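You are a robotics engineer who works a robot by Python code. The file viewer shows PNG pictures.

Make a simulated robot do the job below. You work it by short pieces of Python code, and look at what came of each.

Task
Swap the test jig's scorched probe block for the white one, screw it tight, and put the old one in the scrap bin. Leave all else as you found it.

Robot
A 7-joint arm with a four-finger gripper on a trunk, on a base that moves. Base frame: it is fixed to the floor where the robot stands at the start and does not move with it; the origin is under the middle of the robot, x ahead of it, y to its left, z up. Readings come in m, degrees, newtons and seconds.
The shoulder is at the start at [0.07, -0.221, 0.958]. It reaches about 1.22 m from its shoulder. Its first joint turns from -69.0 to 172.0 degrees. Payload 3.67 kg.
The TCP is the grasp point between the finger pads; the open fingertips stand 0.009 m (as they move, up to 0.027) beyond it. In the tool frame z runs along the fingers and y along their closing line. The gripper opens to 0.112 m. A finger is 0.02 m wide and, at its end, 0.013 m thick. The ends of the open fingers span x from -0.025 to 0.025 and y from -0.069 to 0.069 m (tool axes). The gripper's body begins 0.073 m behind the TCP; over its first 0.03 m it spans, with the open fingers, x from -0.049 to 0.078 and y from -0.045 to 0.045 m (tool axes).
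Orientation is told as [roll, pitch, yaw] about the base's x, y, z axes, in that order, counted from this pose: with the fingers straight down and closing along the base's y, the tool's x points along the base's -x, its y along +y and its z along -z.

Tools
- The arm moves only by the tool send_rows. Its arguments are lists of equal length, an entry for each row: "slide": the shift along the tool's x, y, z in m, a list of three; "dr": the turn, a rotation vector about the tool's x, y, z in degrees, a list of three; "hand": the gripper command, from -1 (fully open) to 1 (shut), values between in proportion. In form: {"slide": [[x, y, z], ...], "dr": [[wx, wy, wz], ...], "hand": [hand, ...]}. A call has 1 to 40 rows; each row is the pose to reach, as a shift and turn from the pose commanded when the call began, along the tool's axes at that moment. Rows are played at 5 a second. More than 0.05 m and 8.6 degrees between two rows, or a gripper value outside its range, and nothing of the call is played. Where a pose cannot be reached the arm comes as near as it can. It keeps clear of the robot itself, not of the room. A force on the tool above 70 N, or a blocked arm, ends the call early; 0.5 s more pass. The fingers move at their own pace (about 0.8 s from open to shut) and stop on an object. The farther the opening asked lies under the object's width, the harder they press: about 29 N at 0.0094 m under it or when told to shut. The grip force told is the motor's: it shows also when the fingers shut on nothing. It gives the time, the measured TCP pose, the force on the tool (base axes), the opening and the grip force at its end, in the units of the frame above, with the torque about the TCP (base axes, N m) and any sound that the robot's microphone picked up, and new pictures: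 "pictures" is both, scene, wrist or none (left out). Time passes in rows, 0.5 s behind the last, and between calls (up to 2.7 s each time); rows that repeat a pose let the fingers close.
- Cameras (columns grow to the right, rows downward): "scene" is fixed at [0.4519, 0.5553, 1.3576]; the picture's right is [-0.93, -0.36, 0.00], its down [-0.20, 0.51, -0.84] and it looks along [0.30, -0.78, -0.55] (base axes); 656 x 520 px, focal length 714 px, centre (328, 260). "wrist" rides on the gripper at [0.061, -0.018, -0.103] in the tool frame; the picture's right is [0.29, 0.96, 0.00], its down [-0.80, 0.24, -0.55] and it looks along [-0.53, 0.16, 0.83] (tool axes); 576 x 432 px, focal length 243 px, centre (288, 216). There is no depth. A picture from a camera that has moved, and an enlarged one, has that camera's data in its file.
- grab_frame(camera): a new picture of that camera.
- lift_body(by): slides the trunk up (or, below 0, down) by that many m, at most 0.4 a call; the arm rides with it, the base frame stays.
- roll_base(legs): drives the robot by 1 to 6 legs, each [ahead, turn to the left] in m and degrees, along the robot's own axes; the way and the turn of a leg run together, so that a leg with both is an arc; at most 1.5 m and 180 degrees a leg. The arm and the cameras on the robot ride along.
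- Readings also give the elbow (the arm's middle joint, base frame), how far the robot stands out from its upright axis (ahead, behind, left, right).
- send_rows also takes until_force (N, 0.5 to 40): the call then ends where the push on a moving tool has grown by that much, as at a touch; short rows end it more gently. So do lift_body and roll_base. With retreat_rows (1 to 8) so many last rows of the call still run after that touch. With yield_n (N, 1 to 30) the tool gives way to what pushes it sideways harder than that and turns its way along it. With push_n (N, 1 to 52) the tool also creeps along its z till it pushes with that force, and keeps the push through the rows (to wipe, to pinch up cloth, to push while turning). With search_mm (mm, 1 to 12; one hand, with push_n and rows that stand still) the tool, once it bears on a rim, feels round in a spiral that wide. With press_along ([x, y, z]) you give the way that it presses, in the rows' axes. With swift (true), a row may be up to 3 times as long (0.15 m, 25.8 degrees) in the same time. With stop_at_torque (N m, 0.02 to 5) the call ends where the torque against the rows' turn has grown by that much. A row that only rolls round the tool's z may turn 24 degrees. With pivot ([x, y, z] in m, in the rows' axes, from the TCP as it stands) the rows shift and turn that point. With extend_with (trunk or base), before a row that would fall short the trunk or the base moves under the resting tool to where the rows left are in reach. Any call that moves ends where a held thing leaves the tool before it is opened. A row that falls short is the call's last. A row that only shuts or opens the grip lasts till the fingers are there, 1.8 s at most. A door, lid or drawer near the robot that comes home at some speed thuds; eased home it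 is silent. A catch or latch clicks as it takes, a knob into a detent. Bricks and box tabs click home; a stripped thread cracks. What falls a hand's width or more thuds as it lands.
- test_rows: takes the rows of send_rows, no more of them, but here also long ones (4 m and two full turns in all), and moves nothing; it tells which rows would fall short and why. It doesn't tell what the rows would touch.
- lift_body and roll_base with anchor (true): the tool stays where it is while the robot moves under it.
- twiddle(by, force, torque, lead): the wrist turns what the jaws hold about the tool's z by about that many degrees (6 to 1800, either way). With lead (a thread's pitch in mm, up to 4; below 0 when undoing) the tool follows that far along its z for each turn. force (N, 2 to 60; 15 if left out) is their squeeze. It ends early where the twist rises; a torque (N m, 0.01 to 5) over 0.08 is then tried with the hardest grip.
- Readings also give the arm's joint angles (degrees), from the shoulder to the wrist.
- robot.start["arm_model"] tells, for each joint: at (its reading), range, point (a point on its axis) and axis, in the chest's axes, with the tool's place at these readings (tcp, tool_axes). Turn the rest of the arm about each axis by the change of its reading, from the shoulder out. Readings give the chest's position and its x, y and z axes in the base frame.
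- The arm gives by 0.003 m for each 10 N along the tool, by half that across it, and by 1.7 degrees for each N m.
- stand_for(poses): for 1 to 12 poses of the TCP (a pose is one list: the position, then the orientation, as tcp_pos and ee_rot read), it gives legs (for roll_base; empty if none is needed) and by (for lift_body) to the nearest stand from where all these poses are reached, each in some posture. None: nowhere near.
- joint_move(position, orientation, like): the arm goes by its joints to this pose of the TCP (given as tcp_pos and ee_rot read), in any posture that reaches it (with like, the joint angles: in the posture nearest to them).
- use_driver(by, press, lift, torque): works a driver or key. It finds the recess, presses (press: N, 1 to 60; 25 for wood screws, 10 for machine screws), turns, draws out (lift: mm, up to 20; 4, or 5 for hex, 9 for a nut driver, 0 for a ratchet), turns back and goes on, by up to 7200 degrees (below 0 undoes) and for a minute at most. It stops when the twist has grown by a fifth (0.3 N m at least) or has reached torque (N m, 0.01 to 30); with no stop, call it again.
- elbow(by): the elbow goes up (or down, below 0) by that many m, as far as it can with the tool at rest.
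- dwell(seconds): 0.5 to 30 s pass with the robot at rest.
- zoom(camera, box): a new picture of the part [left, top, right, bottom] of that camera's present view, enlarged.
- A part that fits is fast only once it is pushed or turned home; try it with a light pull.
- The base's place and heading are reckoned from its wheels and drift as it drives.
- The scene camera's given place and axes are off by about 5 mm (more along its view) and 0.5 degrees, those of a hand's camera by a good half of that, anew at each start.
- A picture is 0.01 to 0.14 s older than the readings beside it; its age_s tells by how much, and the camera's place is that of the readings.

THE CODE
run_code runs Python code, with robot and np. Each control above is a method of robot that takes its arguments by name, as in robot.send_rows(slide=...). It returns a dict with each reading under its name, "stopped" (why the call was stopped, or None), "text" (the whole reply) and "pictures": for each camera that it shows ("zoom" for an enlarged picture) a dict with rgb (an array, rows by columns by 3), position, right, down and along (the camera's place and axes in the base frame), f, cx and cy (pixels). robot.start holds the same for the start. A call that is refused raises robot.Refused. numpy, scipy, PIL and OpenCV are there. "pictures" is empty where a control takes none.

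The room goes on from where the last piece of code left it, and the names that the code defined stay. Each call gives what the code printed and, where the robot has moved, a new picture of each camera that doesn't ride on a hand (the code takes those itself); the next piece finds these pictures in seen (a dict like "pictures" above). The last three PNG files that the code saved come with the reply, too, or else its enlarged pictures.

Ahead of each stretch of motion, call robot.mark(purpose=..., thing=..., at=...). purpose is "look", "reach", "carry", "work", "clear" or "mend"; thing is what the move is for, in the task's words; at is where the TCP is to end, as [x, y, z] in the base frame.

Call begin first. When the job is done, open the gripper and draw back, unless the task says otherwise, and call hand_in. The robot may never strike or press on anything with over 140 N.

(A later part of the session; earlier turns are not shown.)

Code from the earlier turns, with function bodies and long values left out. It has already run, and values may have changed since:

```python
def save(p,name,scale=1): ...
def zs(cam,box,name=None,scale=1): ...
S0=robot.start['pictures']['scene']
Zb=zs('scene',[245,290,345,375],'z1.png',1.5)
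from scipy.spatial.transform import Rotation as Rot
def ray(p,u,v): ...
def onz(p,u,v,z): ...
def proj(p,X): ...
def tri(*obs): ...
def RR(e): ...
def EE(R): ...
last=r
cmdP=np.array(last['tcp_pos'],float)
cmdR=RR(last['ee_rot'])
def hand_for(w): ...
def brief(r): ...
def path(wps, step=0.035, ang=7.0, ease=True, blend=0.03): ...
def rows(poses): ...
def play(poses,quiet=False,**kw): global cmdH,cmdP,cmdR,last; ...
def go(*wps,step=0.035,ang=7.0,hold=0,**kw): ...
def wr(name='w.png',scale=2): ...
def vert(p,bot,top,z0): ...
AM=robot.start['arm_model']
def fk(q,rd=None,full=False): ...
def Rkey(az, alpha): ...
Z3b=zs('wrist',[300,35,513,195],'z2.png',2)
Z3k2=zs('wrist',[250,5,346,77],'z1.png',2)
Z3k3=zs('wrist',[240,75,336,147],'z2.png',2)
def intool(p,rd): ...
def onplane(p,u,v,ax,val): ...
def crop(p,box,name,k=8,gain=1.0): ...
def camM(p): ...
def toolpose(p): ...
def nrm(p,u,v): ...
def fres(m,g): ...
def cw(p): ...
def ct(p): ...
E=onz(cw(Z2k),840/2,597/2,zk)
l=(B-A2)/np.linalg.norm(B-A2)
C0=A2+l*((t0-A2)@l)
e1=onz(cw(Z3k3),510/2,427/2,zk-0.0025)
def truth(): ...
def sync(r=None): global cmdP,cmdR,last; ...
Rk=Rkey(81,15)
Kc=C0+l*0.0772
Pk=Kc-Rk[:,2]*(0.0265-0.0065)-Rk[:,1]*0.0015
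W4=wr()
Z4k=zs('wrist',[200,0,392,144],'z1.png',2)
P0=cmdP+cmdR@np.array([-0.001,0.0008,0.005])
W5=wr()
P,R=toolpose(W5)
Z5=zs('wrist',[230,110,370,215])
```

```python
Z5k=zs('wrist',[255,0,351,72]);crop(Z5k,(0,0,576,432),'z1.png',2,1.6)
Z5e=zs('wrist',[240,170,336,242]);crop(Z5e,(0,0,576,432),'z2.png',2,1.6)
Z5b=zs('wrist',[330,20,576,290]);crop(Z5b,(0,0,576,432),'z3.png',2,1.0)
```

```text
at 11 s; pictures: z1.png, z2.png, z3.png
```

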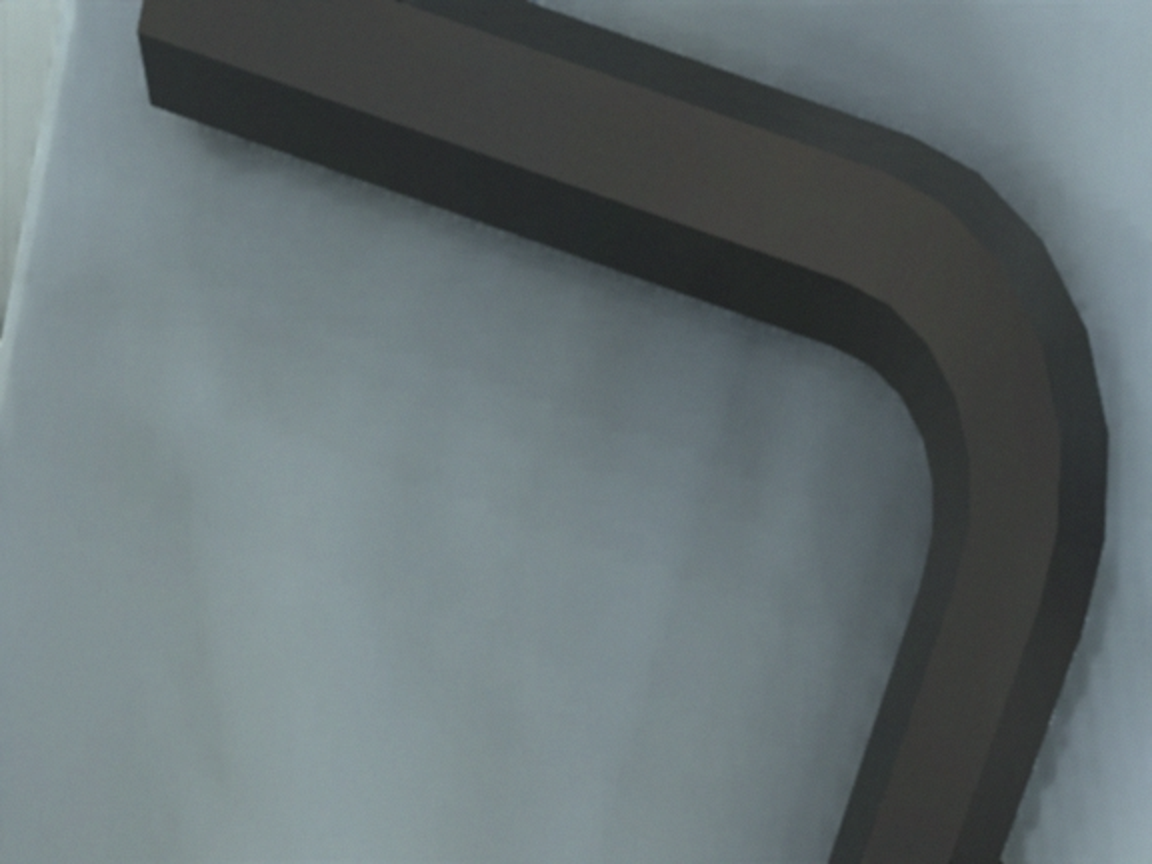

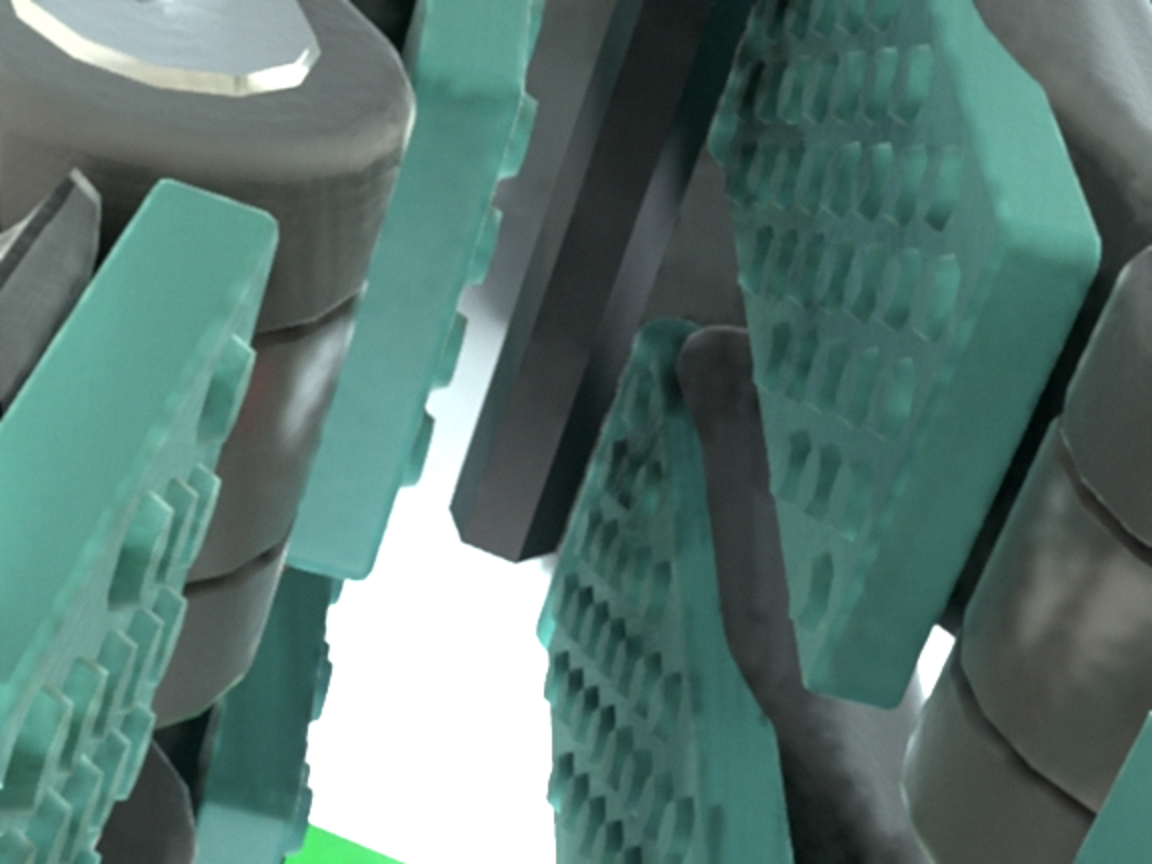

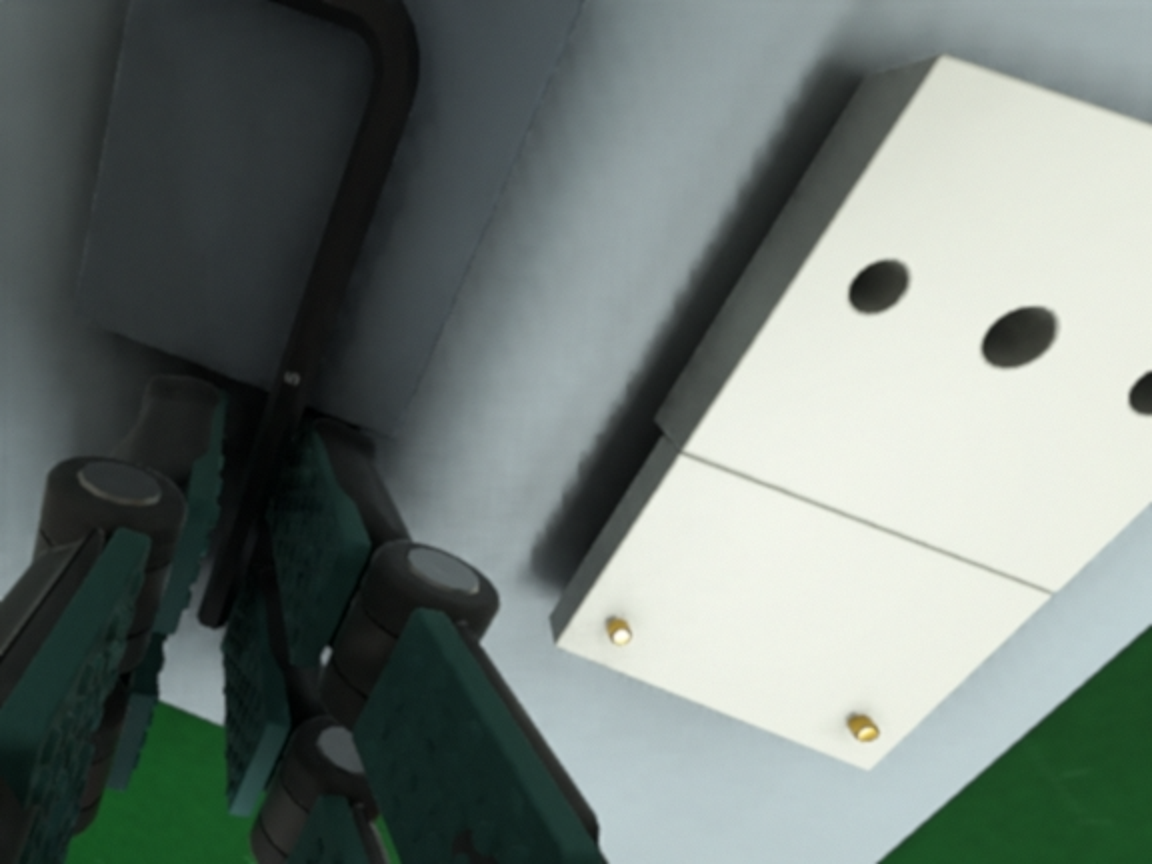

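```python
P,R=toolpose(W5)
def pl(a,b,c):
    d=(b-a)/np.linalg.norm(b-a);return np.linalg.norm(np.cross(c-a,d))
for z in (0.810,0.814,0.818):
    f=lambda u,v:onz(cw(Z5k),u/2,v/2,z)
    a,b,c,d=f(151,104),f(840,350),f(528,0),f(910,134)
    e,g,h,i=f(828,863),f(925,570),f(1001,863),f(1081,635)
    En=onz(cw(Z5e),489/2,551/2,z+0.0025)
    print(z,pl(a,b,c),pl(a,b,d),pl(e,g,h),pl(e,g,i),'long outer',pl(c,d,En),'short outer',pl(h,i,a),R.T@((e+h)/2-P),R.T@(En-[0,0,0.0025]-P))
for z in (0.818,0.821,0.824):
    f=lambda u,v:onz(cw(Z5b),u/2,v/2,z)
    print(z,np.linalg.norm(f(942,55)-f(556,644)),np.linalg.norm(f(869,771)-f(556,644)),np.linalg.norm(f(879,286)-f(1020,337)),f(1020,337))
```

```text
0.81 0.006198584715840738 0.006208088614807594 0.006232396628601443 0.006165913079332474 long outer 0.10083057515636948 short outer 0.038176863105074475 [0.0613 0.0034 0.0263] [-0.0195  0.003   0.0263]
0.814 0.00600669147068608 0.006015901151843856 0.0060394566481091925 0.005975031269310609 long outer 0.09766138554457009 short outer 0.0369949994237837 [0.0614 0.0027 0.0224] [-0.0169  0.0024  0.0224]
0.818 0.005814798225531389 0.005823713688880119 0.005846516667617293 0.00578414945928832 long outer 0.09449226343856386 short outer 0.03581313574249215 [0.0614 0.0021 0.0184] [-0.0143  0.0018  0.0184]
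0.818 0.0824644709780065 0.0536791891329512 0.017741247577598578 [1.031  0.1158 0.818 ]
0.821 0.0804234231635976 0.05235059525052309 0.017302140478945058 [1.0328 0.1156 0.821 ]
0.824 0.07838237534918864 0.05102200136809498 0.01686303338029154 [1.0345 0.1155 0.824 ]
at 11 s; pictures: none, as the robot has not moved
```

```python
sync()
Pg=cmdP+cmdR[:,1]*0.0015
KEYGRASP=(Pg.copy(),cmdR.copy())
r=play([(Pg,cmdR,1.0)]*3)
Z6a=zs('wrist',[200,0,480,230],'z1.png',2)
robot.mark(purpose='carry',thing='hex key',at=list(Pg+[-0.02,0,0.05]))
r=go((Pg+[0,0,0.012],None,None),(Pg+[-0.02,0,0.05],None,None),step=0.02)
W6=wr(None)
Z6b=zs('wrist',[200,0,480,230],'z2.png',2)
```

```text
{'time_s': 11.8, 'tcp_pos': [1.1187, 0.1704, 0.8357], 'ee_rot': [-15.3, 0.1, 81.4], 'ft_force': [0.0, 0.4, 1.1], 'wrist_torque': [-0.04, 0.0, 0.02], 'opening': 0.0058, 'grip_force': 26.6, 'joint angles': [123.3, 7.5, 41.0, 73.8, -56.6, -59.0, -23.8], 'stopped': None}
  > mean force: [0.49, 0.32, 0.48]
  > joints allow a turn about the tool's z of: [220.0, -150.0]
{'time_s': 13.2, 'tcp_pos': [1.0976, 0.1711, 0.8855], 'ee_rot': [-15.3, 0.1, 81.4], 'ft_force': [-0.5, 0.4, 0.2], 'wrist_torque': [0.0, -0.01, -0.01], 'opening': 0.0053, 'grip_force': 27.5, 'joint angles': [127.6, 8.1, 41.6, 76.1, -54.6, -61.1, -23.8], 'stopped': None}
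  > joints allow a turn about the tool's z of: [210.0, -150.0]
at 13 s; pictures: scene, z1.png, z2.png
```

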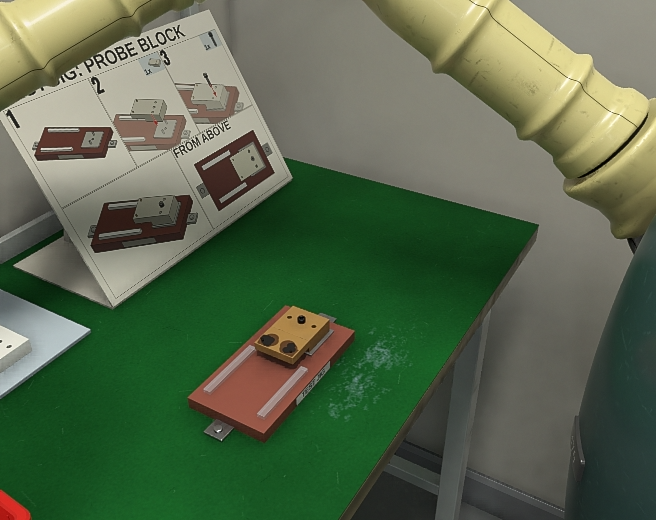

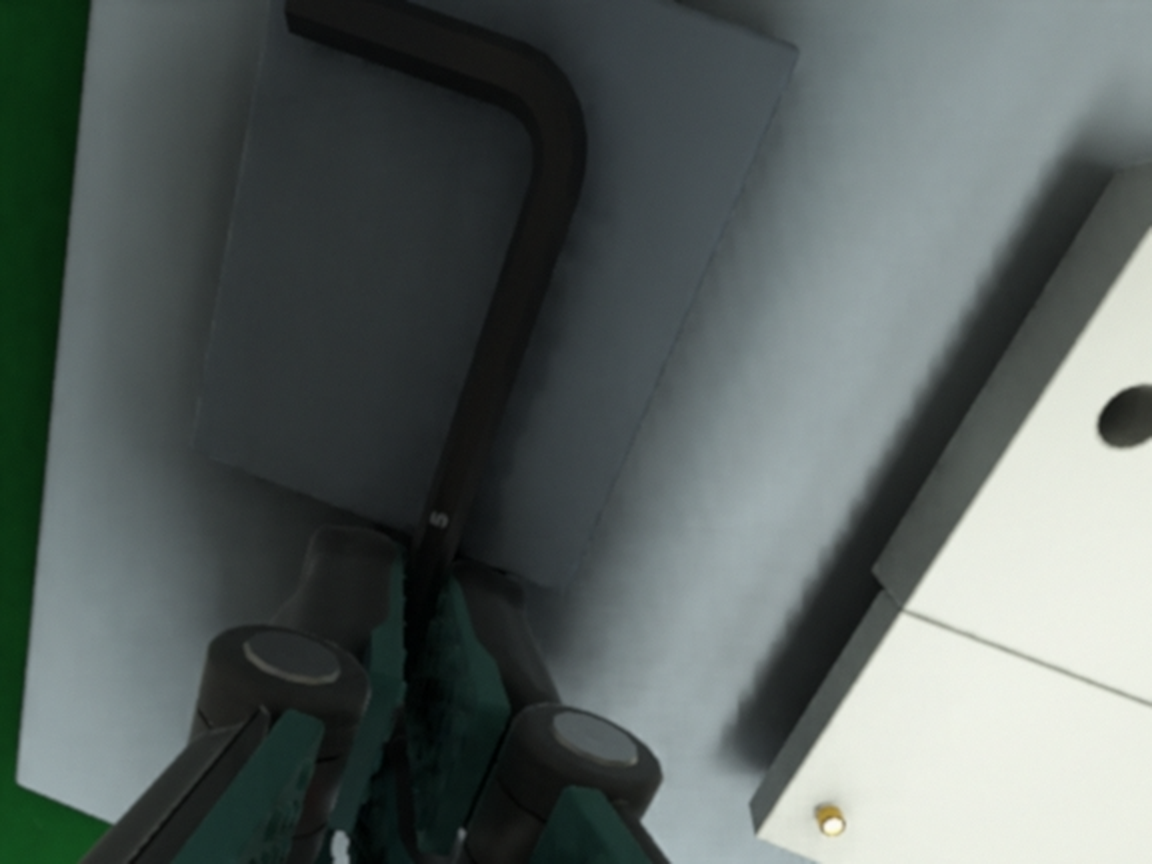

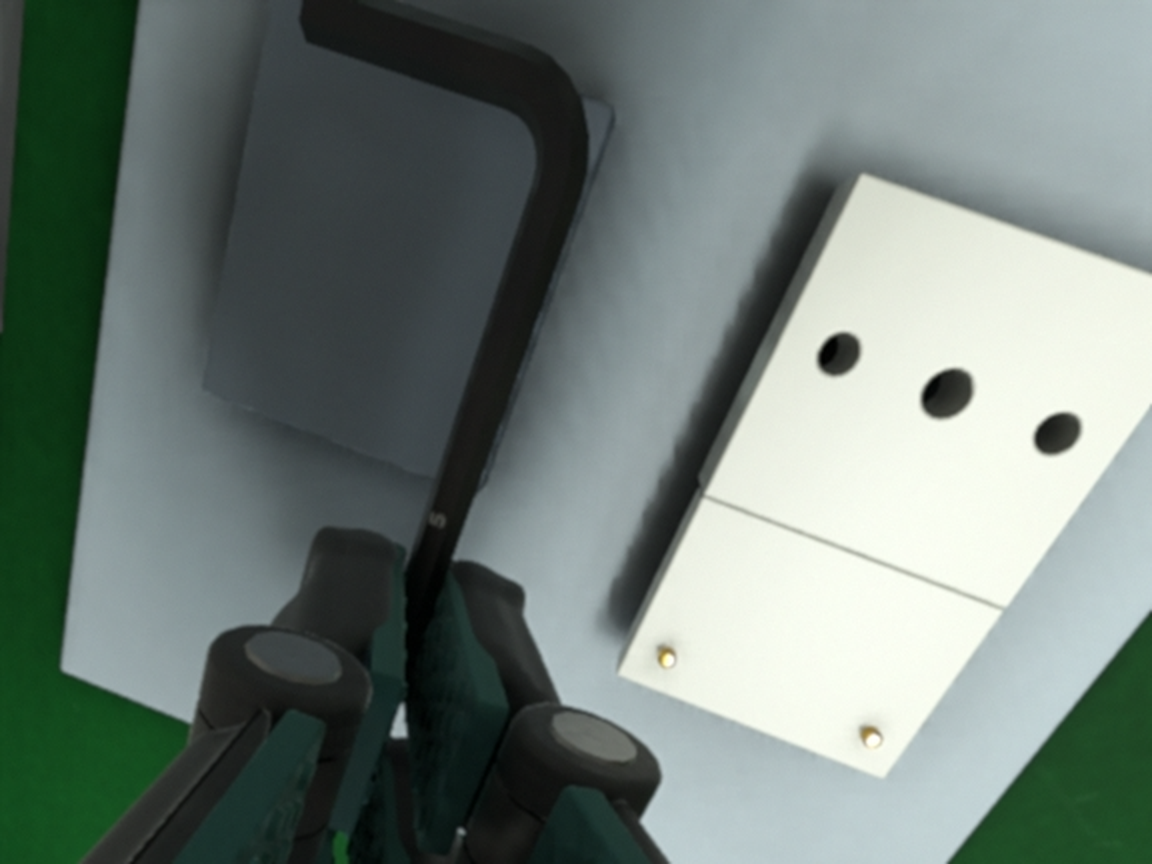

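```python
Zs=zs('scene',[286,308,316,332]);crop(Zs,(0,0,656,520),'z1.png',2,2.2)
print(Zs['f'])
print('block',[onz(Zb,u/1.5,v/1.5,0.836) for u,v in [(472,146),(809,270),(472,624),(121,483),(441,250),(666,335)]])
```

```text
11429.5
block [array([ 0.7439, -0.0794,  0.836 ]), array([ 0.6927, -0.0706,  0.836 ]), array([0.7056, 0.0085, 0.836 ]), array([0.7566, 0.    , 0.836 ]), array([ 0.7387, -0.0573,  0.836 ]), array([ 0.7048, -0.0515,  0.836 ])]
at 13 s; pictures: z1.png
```

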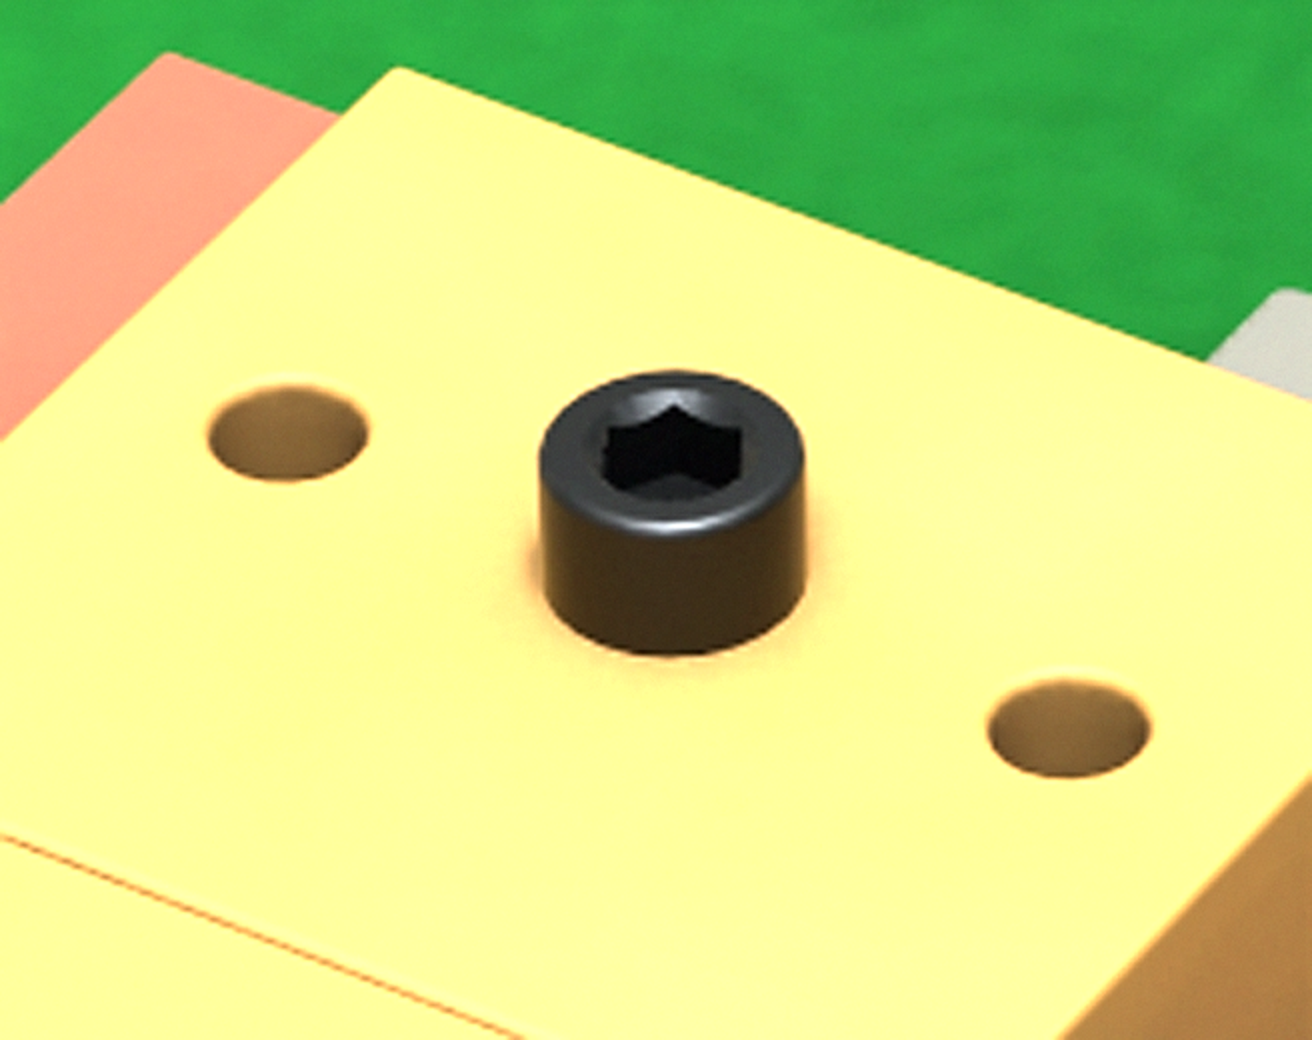

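```python
SC=onz(Zs,672/2,453/2,0.842);print(SC)
for u,v in [(675,405),(741,428),(608,426)]:
    d=onz(Zs,u/2,v/2,0.8418)-SC;print(np.degrees(np.arctan2(d[1],d[0])),np.linalg.norm(d[:2]))
def keyframe(alpha,c=(0.0775,0,0.0205)):
    a=np.radians(alpha); return np.array(c),np.array([-1.,0,0]),np.array([0,-np.cos(a),np.sin(a)])
for a in (15,20,25,30):
    c,l_,s_=keyframe(a);print(a,proj(ct(Z6b),c+0.0335*s_+0.00289*l_)*2)
def keypose(tip,az,kf,Ls=0.0335):
    c,l_,s_=kf; lw=np.array([np.cos(np.radians(az)),np.sin(np.radians(az)),0]);sw=np.array([0,0,-1.])
    R=np.column_stack([lw,sw,np.cross(lw,sw)])@np.column_stack([l_,s_,np.cross(l_,s_)]).T
    return np.array(tip)-R@(c+Ls*s_),R
kf=keyframe(28)
for azs in ([-9.5,0,10,20,30,40,50,60],[-9.5,-20,-30,-40,-50,-60,-70]):
    ps=[(*keypose(SC+[0,0,0.04],azs[0],kf),1.0)]+[(*keypose(SC,az,kf),1.0) for az in azs]
    print(robot.test_rows(**rows(ps))['text'])
Z6c=zs('wrist',[255,0,351,72]);crop(Z6c,(0,0,576,432),'z1.png',2,1.6)
```

```text
[ 0.7216 -0.0542  0.842 ]
-68.97074979872485 0.0031368547089460777
-123.51233309631039 0.0030381917926173584
-16.6163099048029 0.0030593433851068973
15 [282.2783  25.0728]
20 [292.0461  32.0663]
25 [303.3281  39.3982]
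30 [315.9519  47.0002]
every row is in reach
would fall short: row 5, 6, 7, 8 (row 5: joint 1, 4 at its end (1 is at the shoulder); short by 0.012 m and 9.0 degrees; the last pose is in reach with the trunk moved by -0.3 m; with extend_with the robot looks for a place from which the rows are in reach)
at 13 s; pictures: scene, z1.png
```

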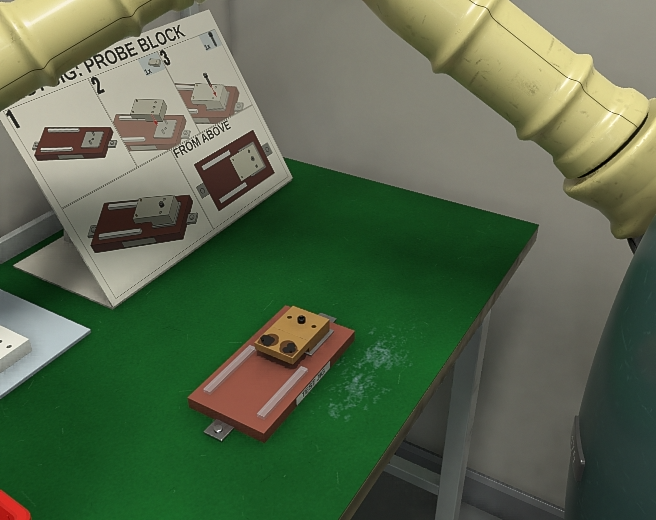

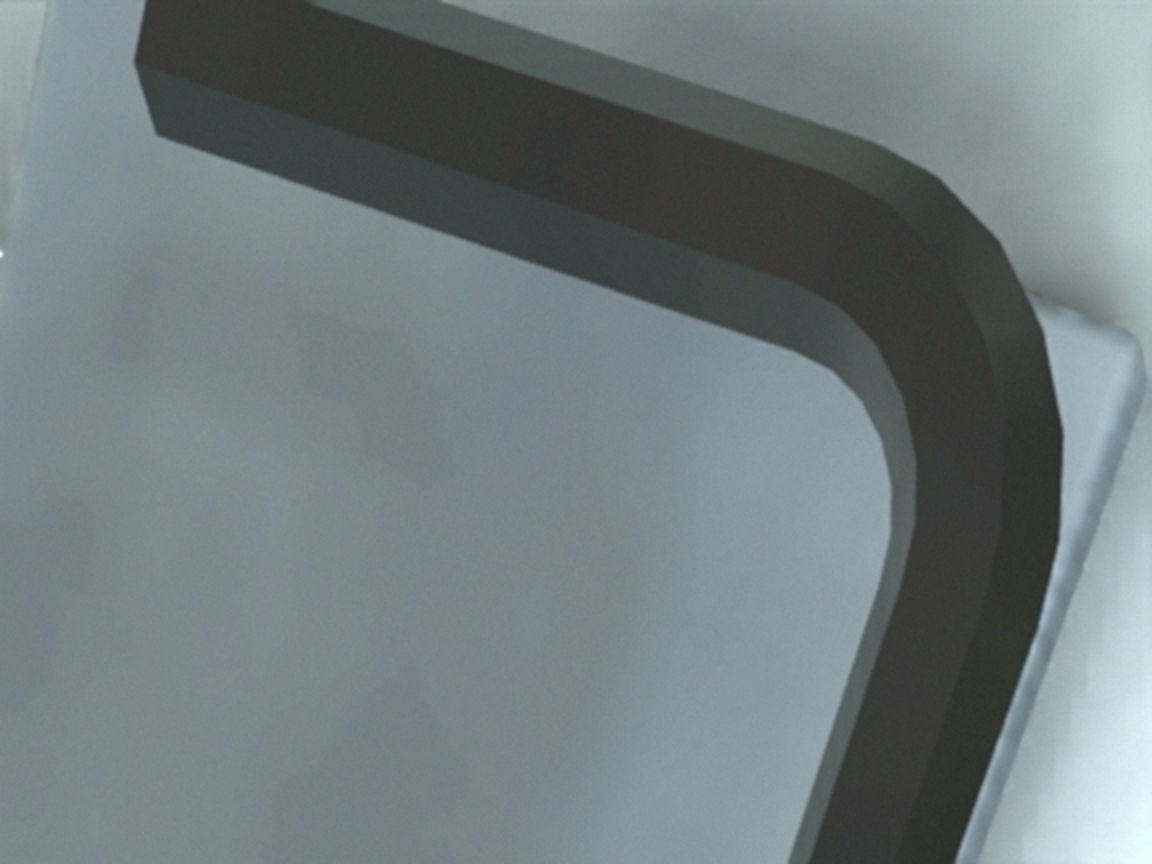

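```python
ca,cb=onz(S0,113,307,0.802),onz(S0,292,181,0.802); u_=(cb-ca)/np.linalg.norm(cb-ca)
o,d=ray(S0,211,10); ctop=o+d*((cb-o)@u_)/(d@u_); v_=ctop-cb; print(ca,cb,ctop)
CARD=np.array([ca+(cb-ca)*a+v_*b for a in np.linspace(0,1,40) for b in np.linspace(0,1,30)])
SPH=[([0,0,-0.222],0.075),([0,0,-0.16],0.055),([0.015,0,-0.1],0.07),([0.07,-0.02,-0.115],0.035),([0,0,-0.04],0.045),([0,0,0.005],0.03)]
def clear(P,R):
    return min(np.linalg.norm(CARD-(P+R@np.array(c)),axis=1).min()-r for c,r in SPH), min((P+R@np.array(c))[2]-r for c,r in SPH)
kf=keyframe(25)
for az in (-9.5,10,20,30,40,50): print(az,clear(*keypose(SC,az,kf)))
Pt,Rt=keypose(SC+[0,0,0.022],-9.5,kf)
from scipy.spatial.transform import Slerp
def mix(Ra,Rb,t): return Slerp([0,1],Rot.from_matrix([Ra,Rb]))(t).as_matrix()
wps=[([0.93,0.09,0.94],mix(cmdR,Rt,0.45),None),(Pt+[0.02,0.01,0.03],mix(cmdR,Rt,0.9),None),(Pt,Rt,None)]
ps=path(wps,0.035,7.5);print(len(ps),np.min([clear(P,R) for P,R,H in ps],axis=0))
t=robot.test_rows(**rows(ps))['text'];print(t)
if t.startswith('every') and np.min([clear(P,R)[0] for P,R,H in ps])>0.03:
    robot.mark(purpose='carry',thing='hex key',at=list(Pt))
    play(ps)
    W7=wr()
    Zs7=zs('scene',[200,220,360,347],'z1.png',2)
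```

```text
[ 0.9788 -0.0345  0.802 ] [ 0.9069 -0.4475  0.802 ] [ 1.0511 -0.4726  1.0684]
-9.5 (np.float64(0.15360211928249495), np.float64(0.8520505830569808))
10 (np.float64(0.0995202910751634), np.float64(0.8520505830569808))
20 (np.float64(0.07405144576392121), np.float64(0.8520505830569808))
30 (np.float64(0.05331126315503888), np.float64(0.8520505830569808))
40 (np.float64(0.037911630125726556), np.float64(0.8520505830569808))
50 (np.float64(0.02818682851831132), np.float64(0.8520505830569808))
18 [0.0896 0.8532]
every row is in reach
{'time_s': 16.9, 'tcp_pos': [0.8926, 0.0357, 0.9364], 'ee_rot': [33.9, -17.0, 25.9], 'ft_force': [0.7, -0.2, 0.3], 'wrist_torque': [-0.02, 0.0, -0.03], 'opening': 0.0053, 'grip_force': 26.8, 'joint angles': [143.6, 41.4, 38.1, 112.5, -25.5, -41.5, 7.2], 'stopped': 'stopped in row 12: the arm was blocked (forearm on something outside); the commanded pose is now the measured one'}
  > joints allow a turn about the tool's z of: [230.0, -210.0]
  > the forearm leant on something, up to 63 N
  > stops so far: 1
  > stopped in row 12: the arm was blocked (forearm on something outside); the commanded pose is now the measured one
at 17 s; pictures: scene, w.png, z1.png
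```

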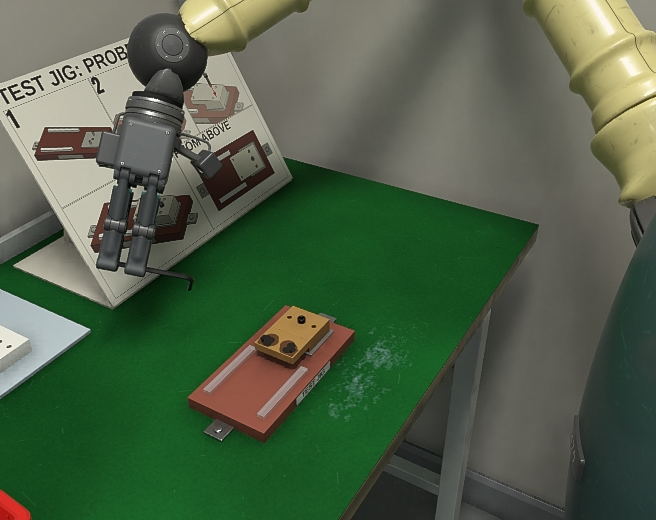

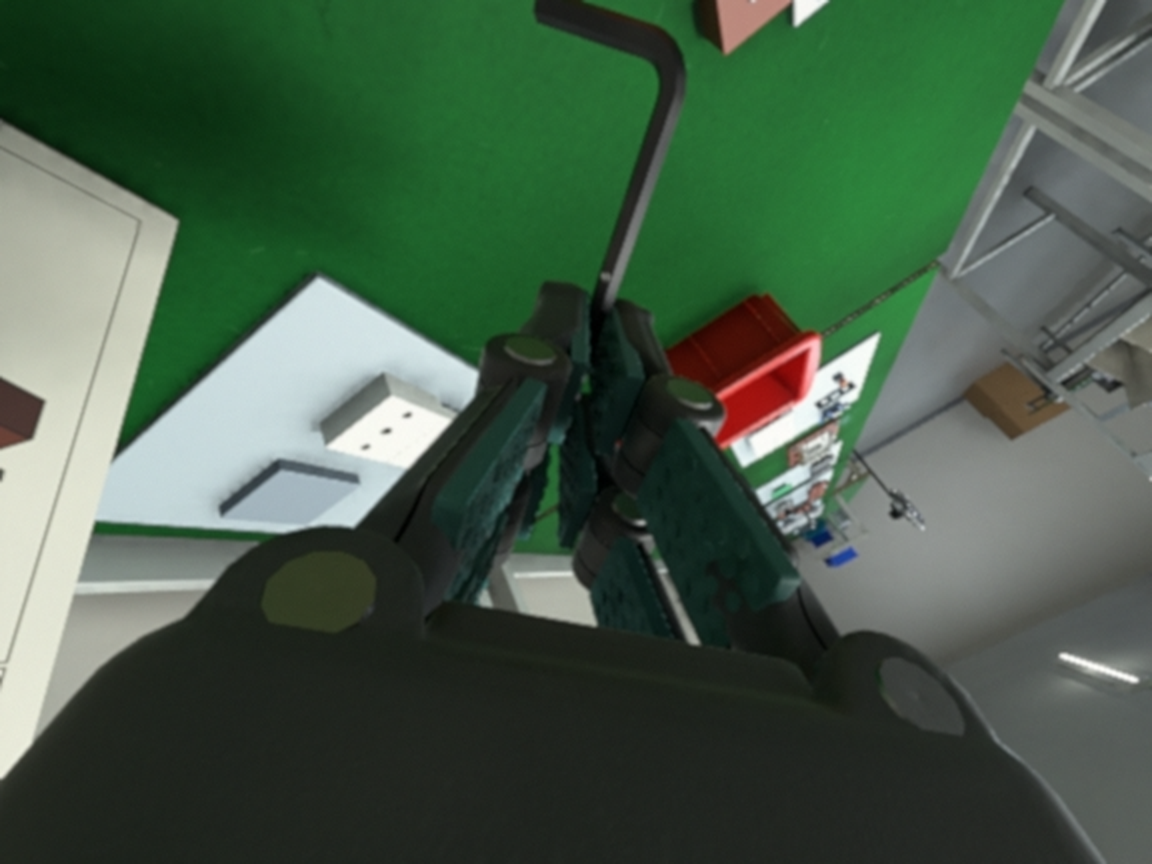

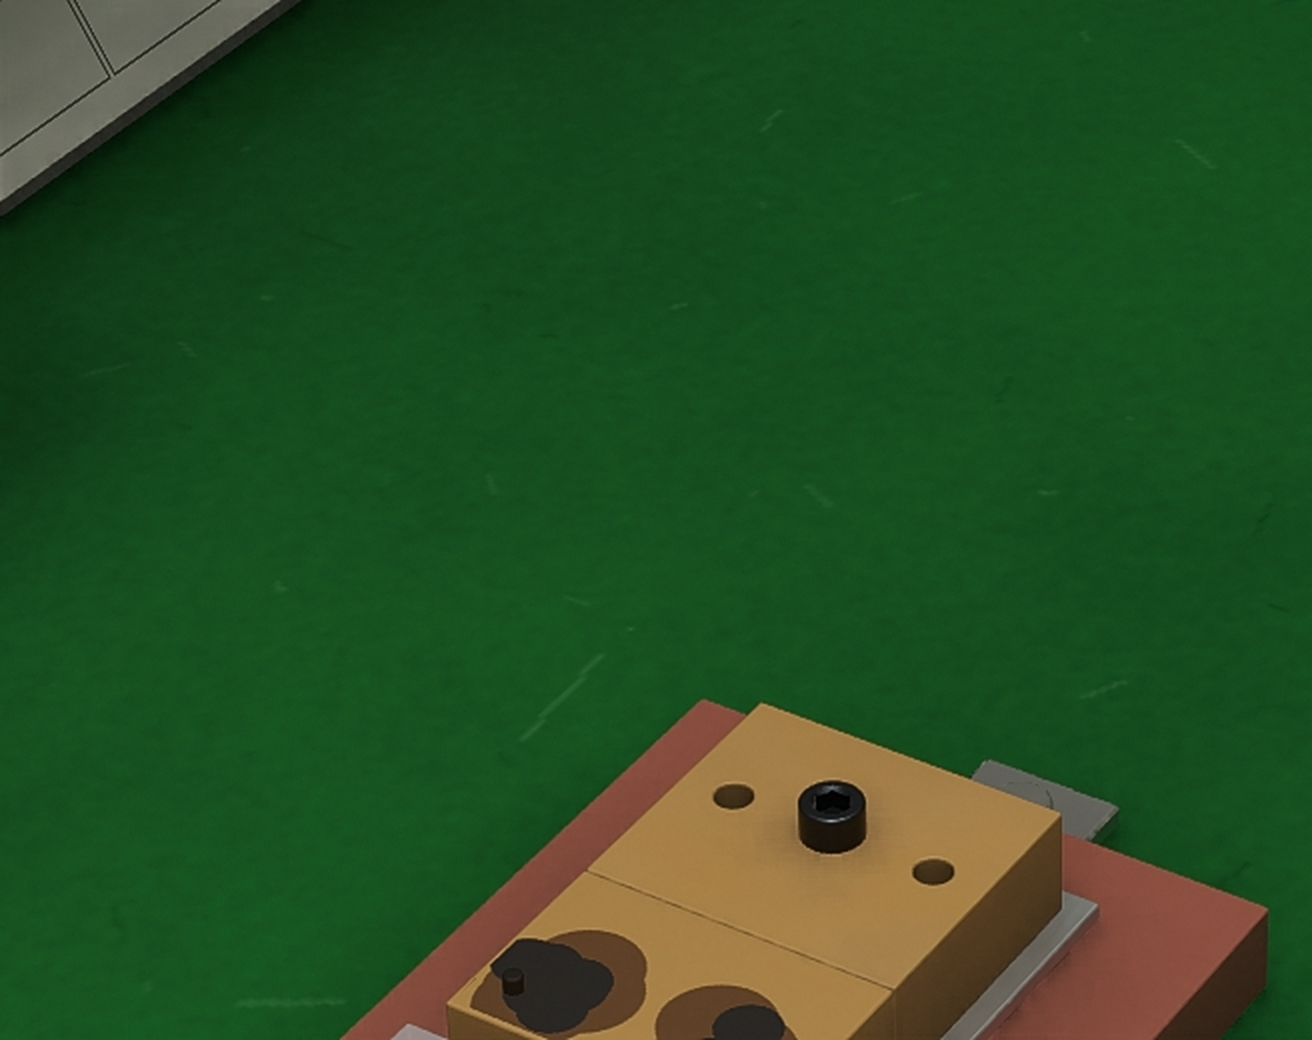

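```python
print(last['text'])
P,R,pts=fk(last['joint angles'],full=True);print(np.array(pts))
print('table end',onz(S0,538,224,0.802),onz(S0,290,158,0.802))
print('skirting',onz(S0,385,470,0.0),onz(S0,520,520,0.0))
zs('scene',[300,0,656,282],'z1.png',1.5)
zs('scene',[330,290,656,520],'z2.png',1.5)
zs('wrist',[380,0,576,260],'z3.png',2)
```

```text
time_s: 16.9
tcp_pos: [0.8926, 0.0357, 0.9364]
ee_rot: [33.9, -17.0, 25.9]
ft_force: [0.7, -0.2, 0.3]
wrist_torque: [-0.02, 0.0, -0.03]
opening: 0.0053
grip_force: 26.8
joint angles: [143.6, 41.4, 38.1, 112.5, -25.5, -41.5, 7.2]
elbow: [0.6265, -0.4636, 1.2687]
joints allow a turn about the tool's z of: [230.0, -210.0]
the forearm leant on something, up to 63 N
trunk travel left (down, up): [-0.406, 0.434]
robot x, y, heading: [0.1964, 0.0181, 10.7]
stands out: [0.736, 0.28, 0.3, 0.647]
chest position: [0.1982, 0.0163, 0.9584]
chest axes: [[0.9838, 0.1791, -0.0003], [-0.1791, 0.9838, 0.0011], [0.0004, -0.001, 1.0]]
stops so far: 1
stopped in row 12: the arm was blocked (forearm on something outside); the commanded pose is now the measured one
[[ 0.2913 -0.1051  0.9583]
 [ 0.3066 -0.189   0.9582]
 [ 0.3934 -0.2781  1.0523]
 [ 0.6245 -0.4637  1.2668]
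 [ 0.7319 -0.354   1.2301]
 [ 0.8972 -0.098   1.1131]
 [ 0.8958 -0.0646  1.0694]]
table end [ 0.4945 -0.4506  0.802 ] [ 0.9474 -0.5309  0.802 ]
skirting [ 0.7436 -0.5751  0.    ] [ 0.4205 -0.5493  0.    ]
at 17 s; pictures: z1.png, z2.png, z3.png
```

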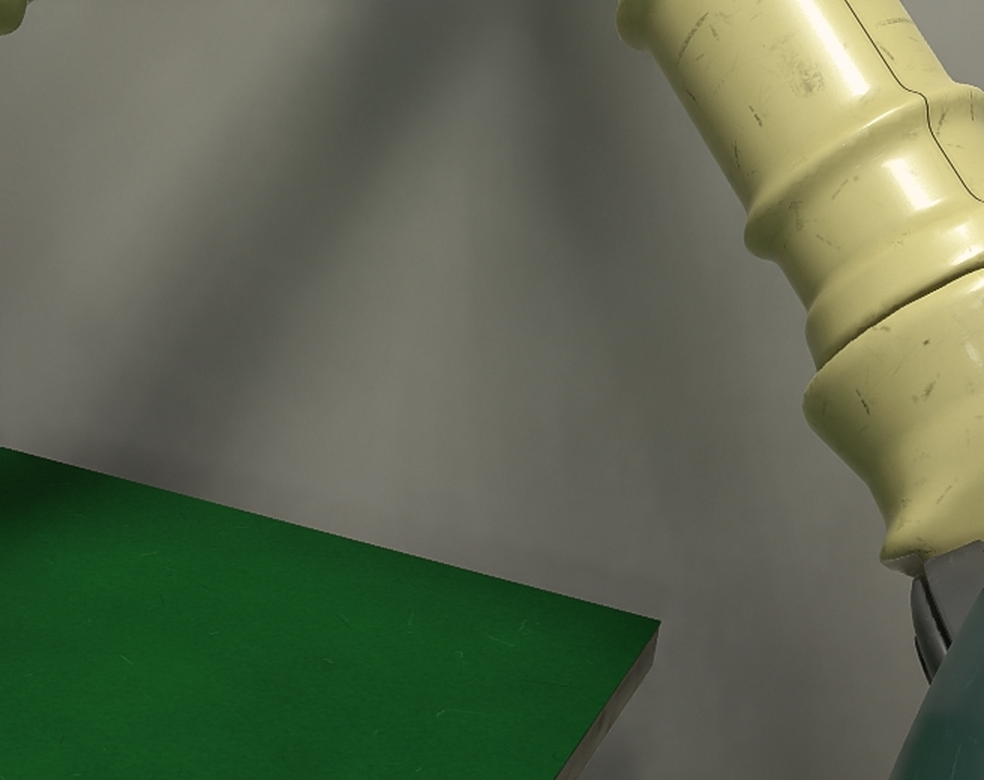

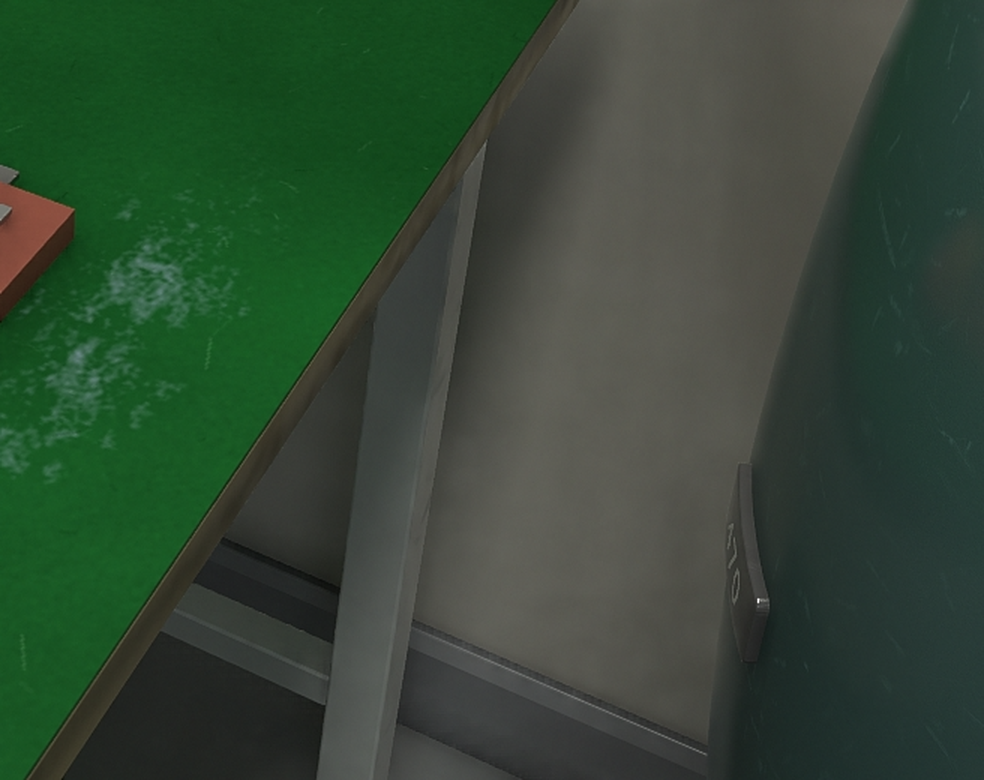

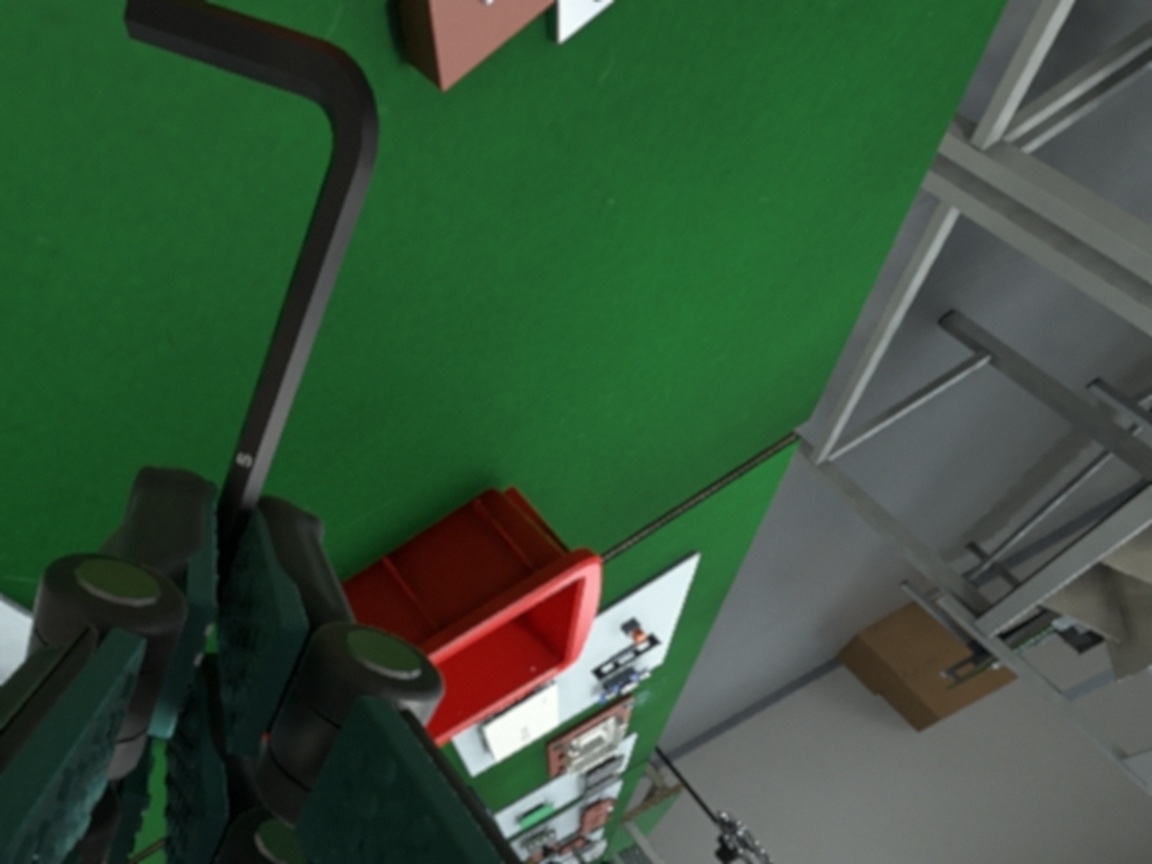

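```python
LIM=np.array(AM['range'])
def jac(q,rd=None):
    P,R=fk(q,rd);J=np.zeros((6,7))
    for i in range(7):
        q2=np.array(q,float);q2[i]+=0.01;P2,R2=fk(q2,rd)
        J[:,i]=np.r_[P2-P,Rot.from_matrix(R2@R.T).as_rotvec()]/np.radians(0.01)
    return P,R,J
def ik(q,Pt,Rt,rd=None,W=np.ones(7),it=6):
    q=np.array(q,float)
    for k in range(it):
        P,R,J=jac(q,rd);e=np.r_[Pt-P,Rot.from_matrix(Rt@R.T).as_rotvec()]
        if np.linalg.norm(e)<2e-4: break
        w=W.copy()
        for _ in range(3):
            dq=np.degrees(w*(J.T@np.linalg.solve((J*w)@J.T+1e-5*np.eye(6),e)))
            bad=((q+dq>LIM[:,1])&(q>=LIM[:,1]-1e-6))|((q+dq<LIM[:,0])&(q<=LIM[:,0]+1e-6))
            if not bad.any(): break
            w[bad]=0
        dq*=min(1,10/np.abs(dq).max()); q=np.clip(q+dq,LIM[:,0],LIM[:,1])
    return q,np.linalg.norm(e)
hist=[[167.7,-7.0,44.7,105.4,-4.2,-61.0,47.0],[164.5,-0.7,35.5,105.3,-38.7,-46.8,66.7],[137.1,4.3,35.8,89.2,-65.8,-49.9,-7.3],[124.5,7.4,40.8,74.0,-55.6,-59.5,-24.2],[127.6,8.1,41.6,76.1,-54.6,-61.1,-23.8],[143.6,41.4,38.1,112.5,-25.5,-41.5,7.2]]
for qa,qb in zip(hist[:-1],hist[1:]):
    Pa,Ra=fk(qa);Pb,Rb=fk(qb);q=qa
    for t in np.linspace(0,1,12)[1:]: q,e=ik(q,Pa+(Pb-Pa)*t,mix(Ra,Rb,t))
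    print(np.round(q,1),qb)
wn=np.array([np.sin(np.radians(9.7)),np.cos(np.radians(9.7)),0]); wall0=wn@np.array([0.6265,-0.4636,0])
def wallgap(q,rd=None): return float(wn@fk(q,rd,True)[2][3]-wall0)
def family(q,Pt,Rt,rd=None):
    q,e=ik(q,Pt,Rt,rd,it=60);out=[]
    for sg in (1,-1):
        qq=q.copy();prev=None
        for k in range(30):
            P,R,J=jac(qq,rd);n=np.linalg.svd(J)[2][-1]
            n=n*np.sign(n@prev) if prev is not None else n*np.sign(n[1])*sg
            prev=n;q2=qq+n*8
            if (q2>LIM[:,1]).any() or (q2<LIM[:,0]).any(): break
            qq,e=ik(q2,Pt,Rt,rd);out.append((sg*(k+1),qq.copy()))
    return [x[1] for x in sorted(out+[(0,q)],key=lambda x:x[0])]
for az in (-9.5,35):
    print(az)
    for q in family(last['joint angles'],*keypose(SC,az,kf))[:12]: print(np.round(q),round(wallgap(q),3),fk(q,full=True)[2][3])
```

```text
[170.   -9.6  27.1 105.3 -20.7 -41.2  52.6] [164.5, -0.7, 35.5, 105.3, -38.7, -46.8, 66.7]
[136.9   4.6  36.2  89.2 -66.3 -50.2  -7.1] [137.1, 4.3, 35.8, 89.2, -65.8, -49.9, -7.3]
[124.4   7.5  40.9  74.  -55.8 -59.6 -24.1] [124.5, 7.4, 40.8, 74.0, -55.6, -59.5, -24.2]
[127.6   8.1  41.7  76.1 -54.7 -61.1 -23.8] [127.6, 8.1, 41.6, 76.1, -54.6, -61.1, -23.8]
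[141.1  43.6  41.9 112.5 -30.3 -42.9  11.2] [143.6, 41.4, 38.1, 112.5, -25.5, -41.5, 7.2]
-9.5
[ 138.  -22.  -42.  133.   92. -106.  -70.] 0.494 [0.6206 0.0388 1.3064]
[ 141.  -18.  -38.  133.   90. -101.  -70.] 0.462 [0.6131 0.0074 1.3315]
[144. -14. -35. 133.  89. -95. -70.] 0.427 [ 0.605  -0.0269  1.3538]
[147. -10. -32. 133.  87. -90. -70.] 0.389 [ 0.5965 -0.0638  1.373 ]
[149.  -6. -29. 133.  85. -85. -70.] 0.349 [ 0.5878 -0.1027  1.3887]
[152.  -1. -26. 133.  83. -80. -69.] 0.308 [ 0.5789 -0.1434  1.4005]
[154.   3. -23. 133.  81. -74. -68.] 0.265 [ 0.5699 -0.1852  1.4082]
[156.   8. -21. 133.  79. -69. -67.] 0.222 [ 0.5609 -0.2276  1.4117]
[157.  12. -18. 133.  77. -64. -66.] 0.178 [ 0.5522 -0.2701  1.4109]
[159.  17. -16. 133.  74. -59. -65.] 0.136 [ 0.5437 -0.3119  1.406 ]
[160.  22. -14. 133.  72. -54. -63.] 0.094 [ 0.5357 -0.3525  1.3971]
[161.  26. -12. 133.  68. -49. -61.] 0.055 [ 0.5282 -0.3911  1.3846]
35
[ 137.  -21.  -31.  114.   64. -110.  -82.] 0.498 [0.6315 0.0405 1.2953]
[ 139.  -17.  -27.  114.   62. -106.  -79.] 0.466 [0.6308 0.008  1.3158]
[ 141.  -13.  -23.  114.   59. -102.  -77.] 0.431 [ 0.6302 -0.0267  1.3334]
[143.  -9. -20. 114.  57. -98. -74.] 0.395 [ 0.6297 -0.0633  1.3476]
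[144.  -4. -16. 114.  55. -94. -71.] 0.358 [ 0.6293 -0.1013  1.3581]
[145.   0. -13. 114.  52. -90. -69.] 0.319 [ 0.6291 -0.1401  1.3649]
[146.   5.  -9. 114.  49. -86. -65.] 0.281 [ 0.629  -0.1792  1.3678]
[147.   9.  -6. 114.  46. -82. -62.] 0.243 [ 0.629  -0.218   1.3669]
[147.  14.  -3. 114.  43. -79. -59.] 0.205 [ 0.6291 -0.256   1.3623]
[147.  18.   0. 114.  39. -76. -55.] 0.169 [ 0.6293 -0.2928  1.3543]
[147.  22.   3. 114.  35. -73. -51.] 0.134 [ 0.6297 -0.328   1.3431]
[147.  26.   6. 114.  32. -71. -47.] 0.102 [ 0.6301 -0.3611  1.329 ]
at 17 s; pictures: none, as the robot has not moved
```

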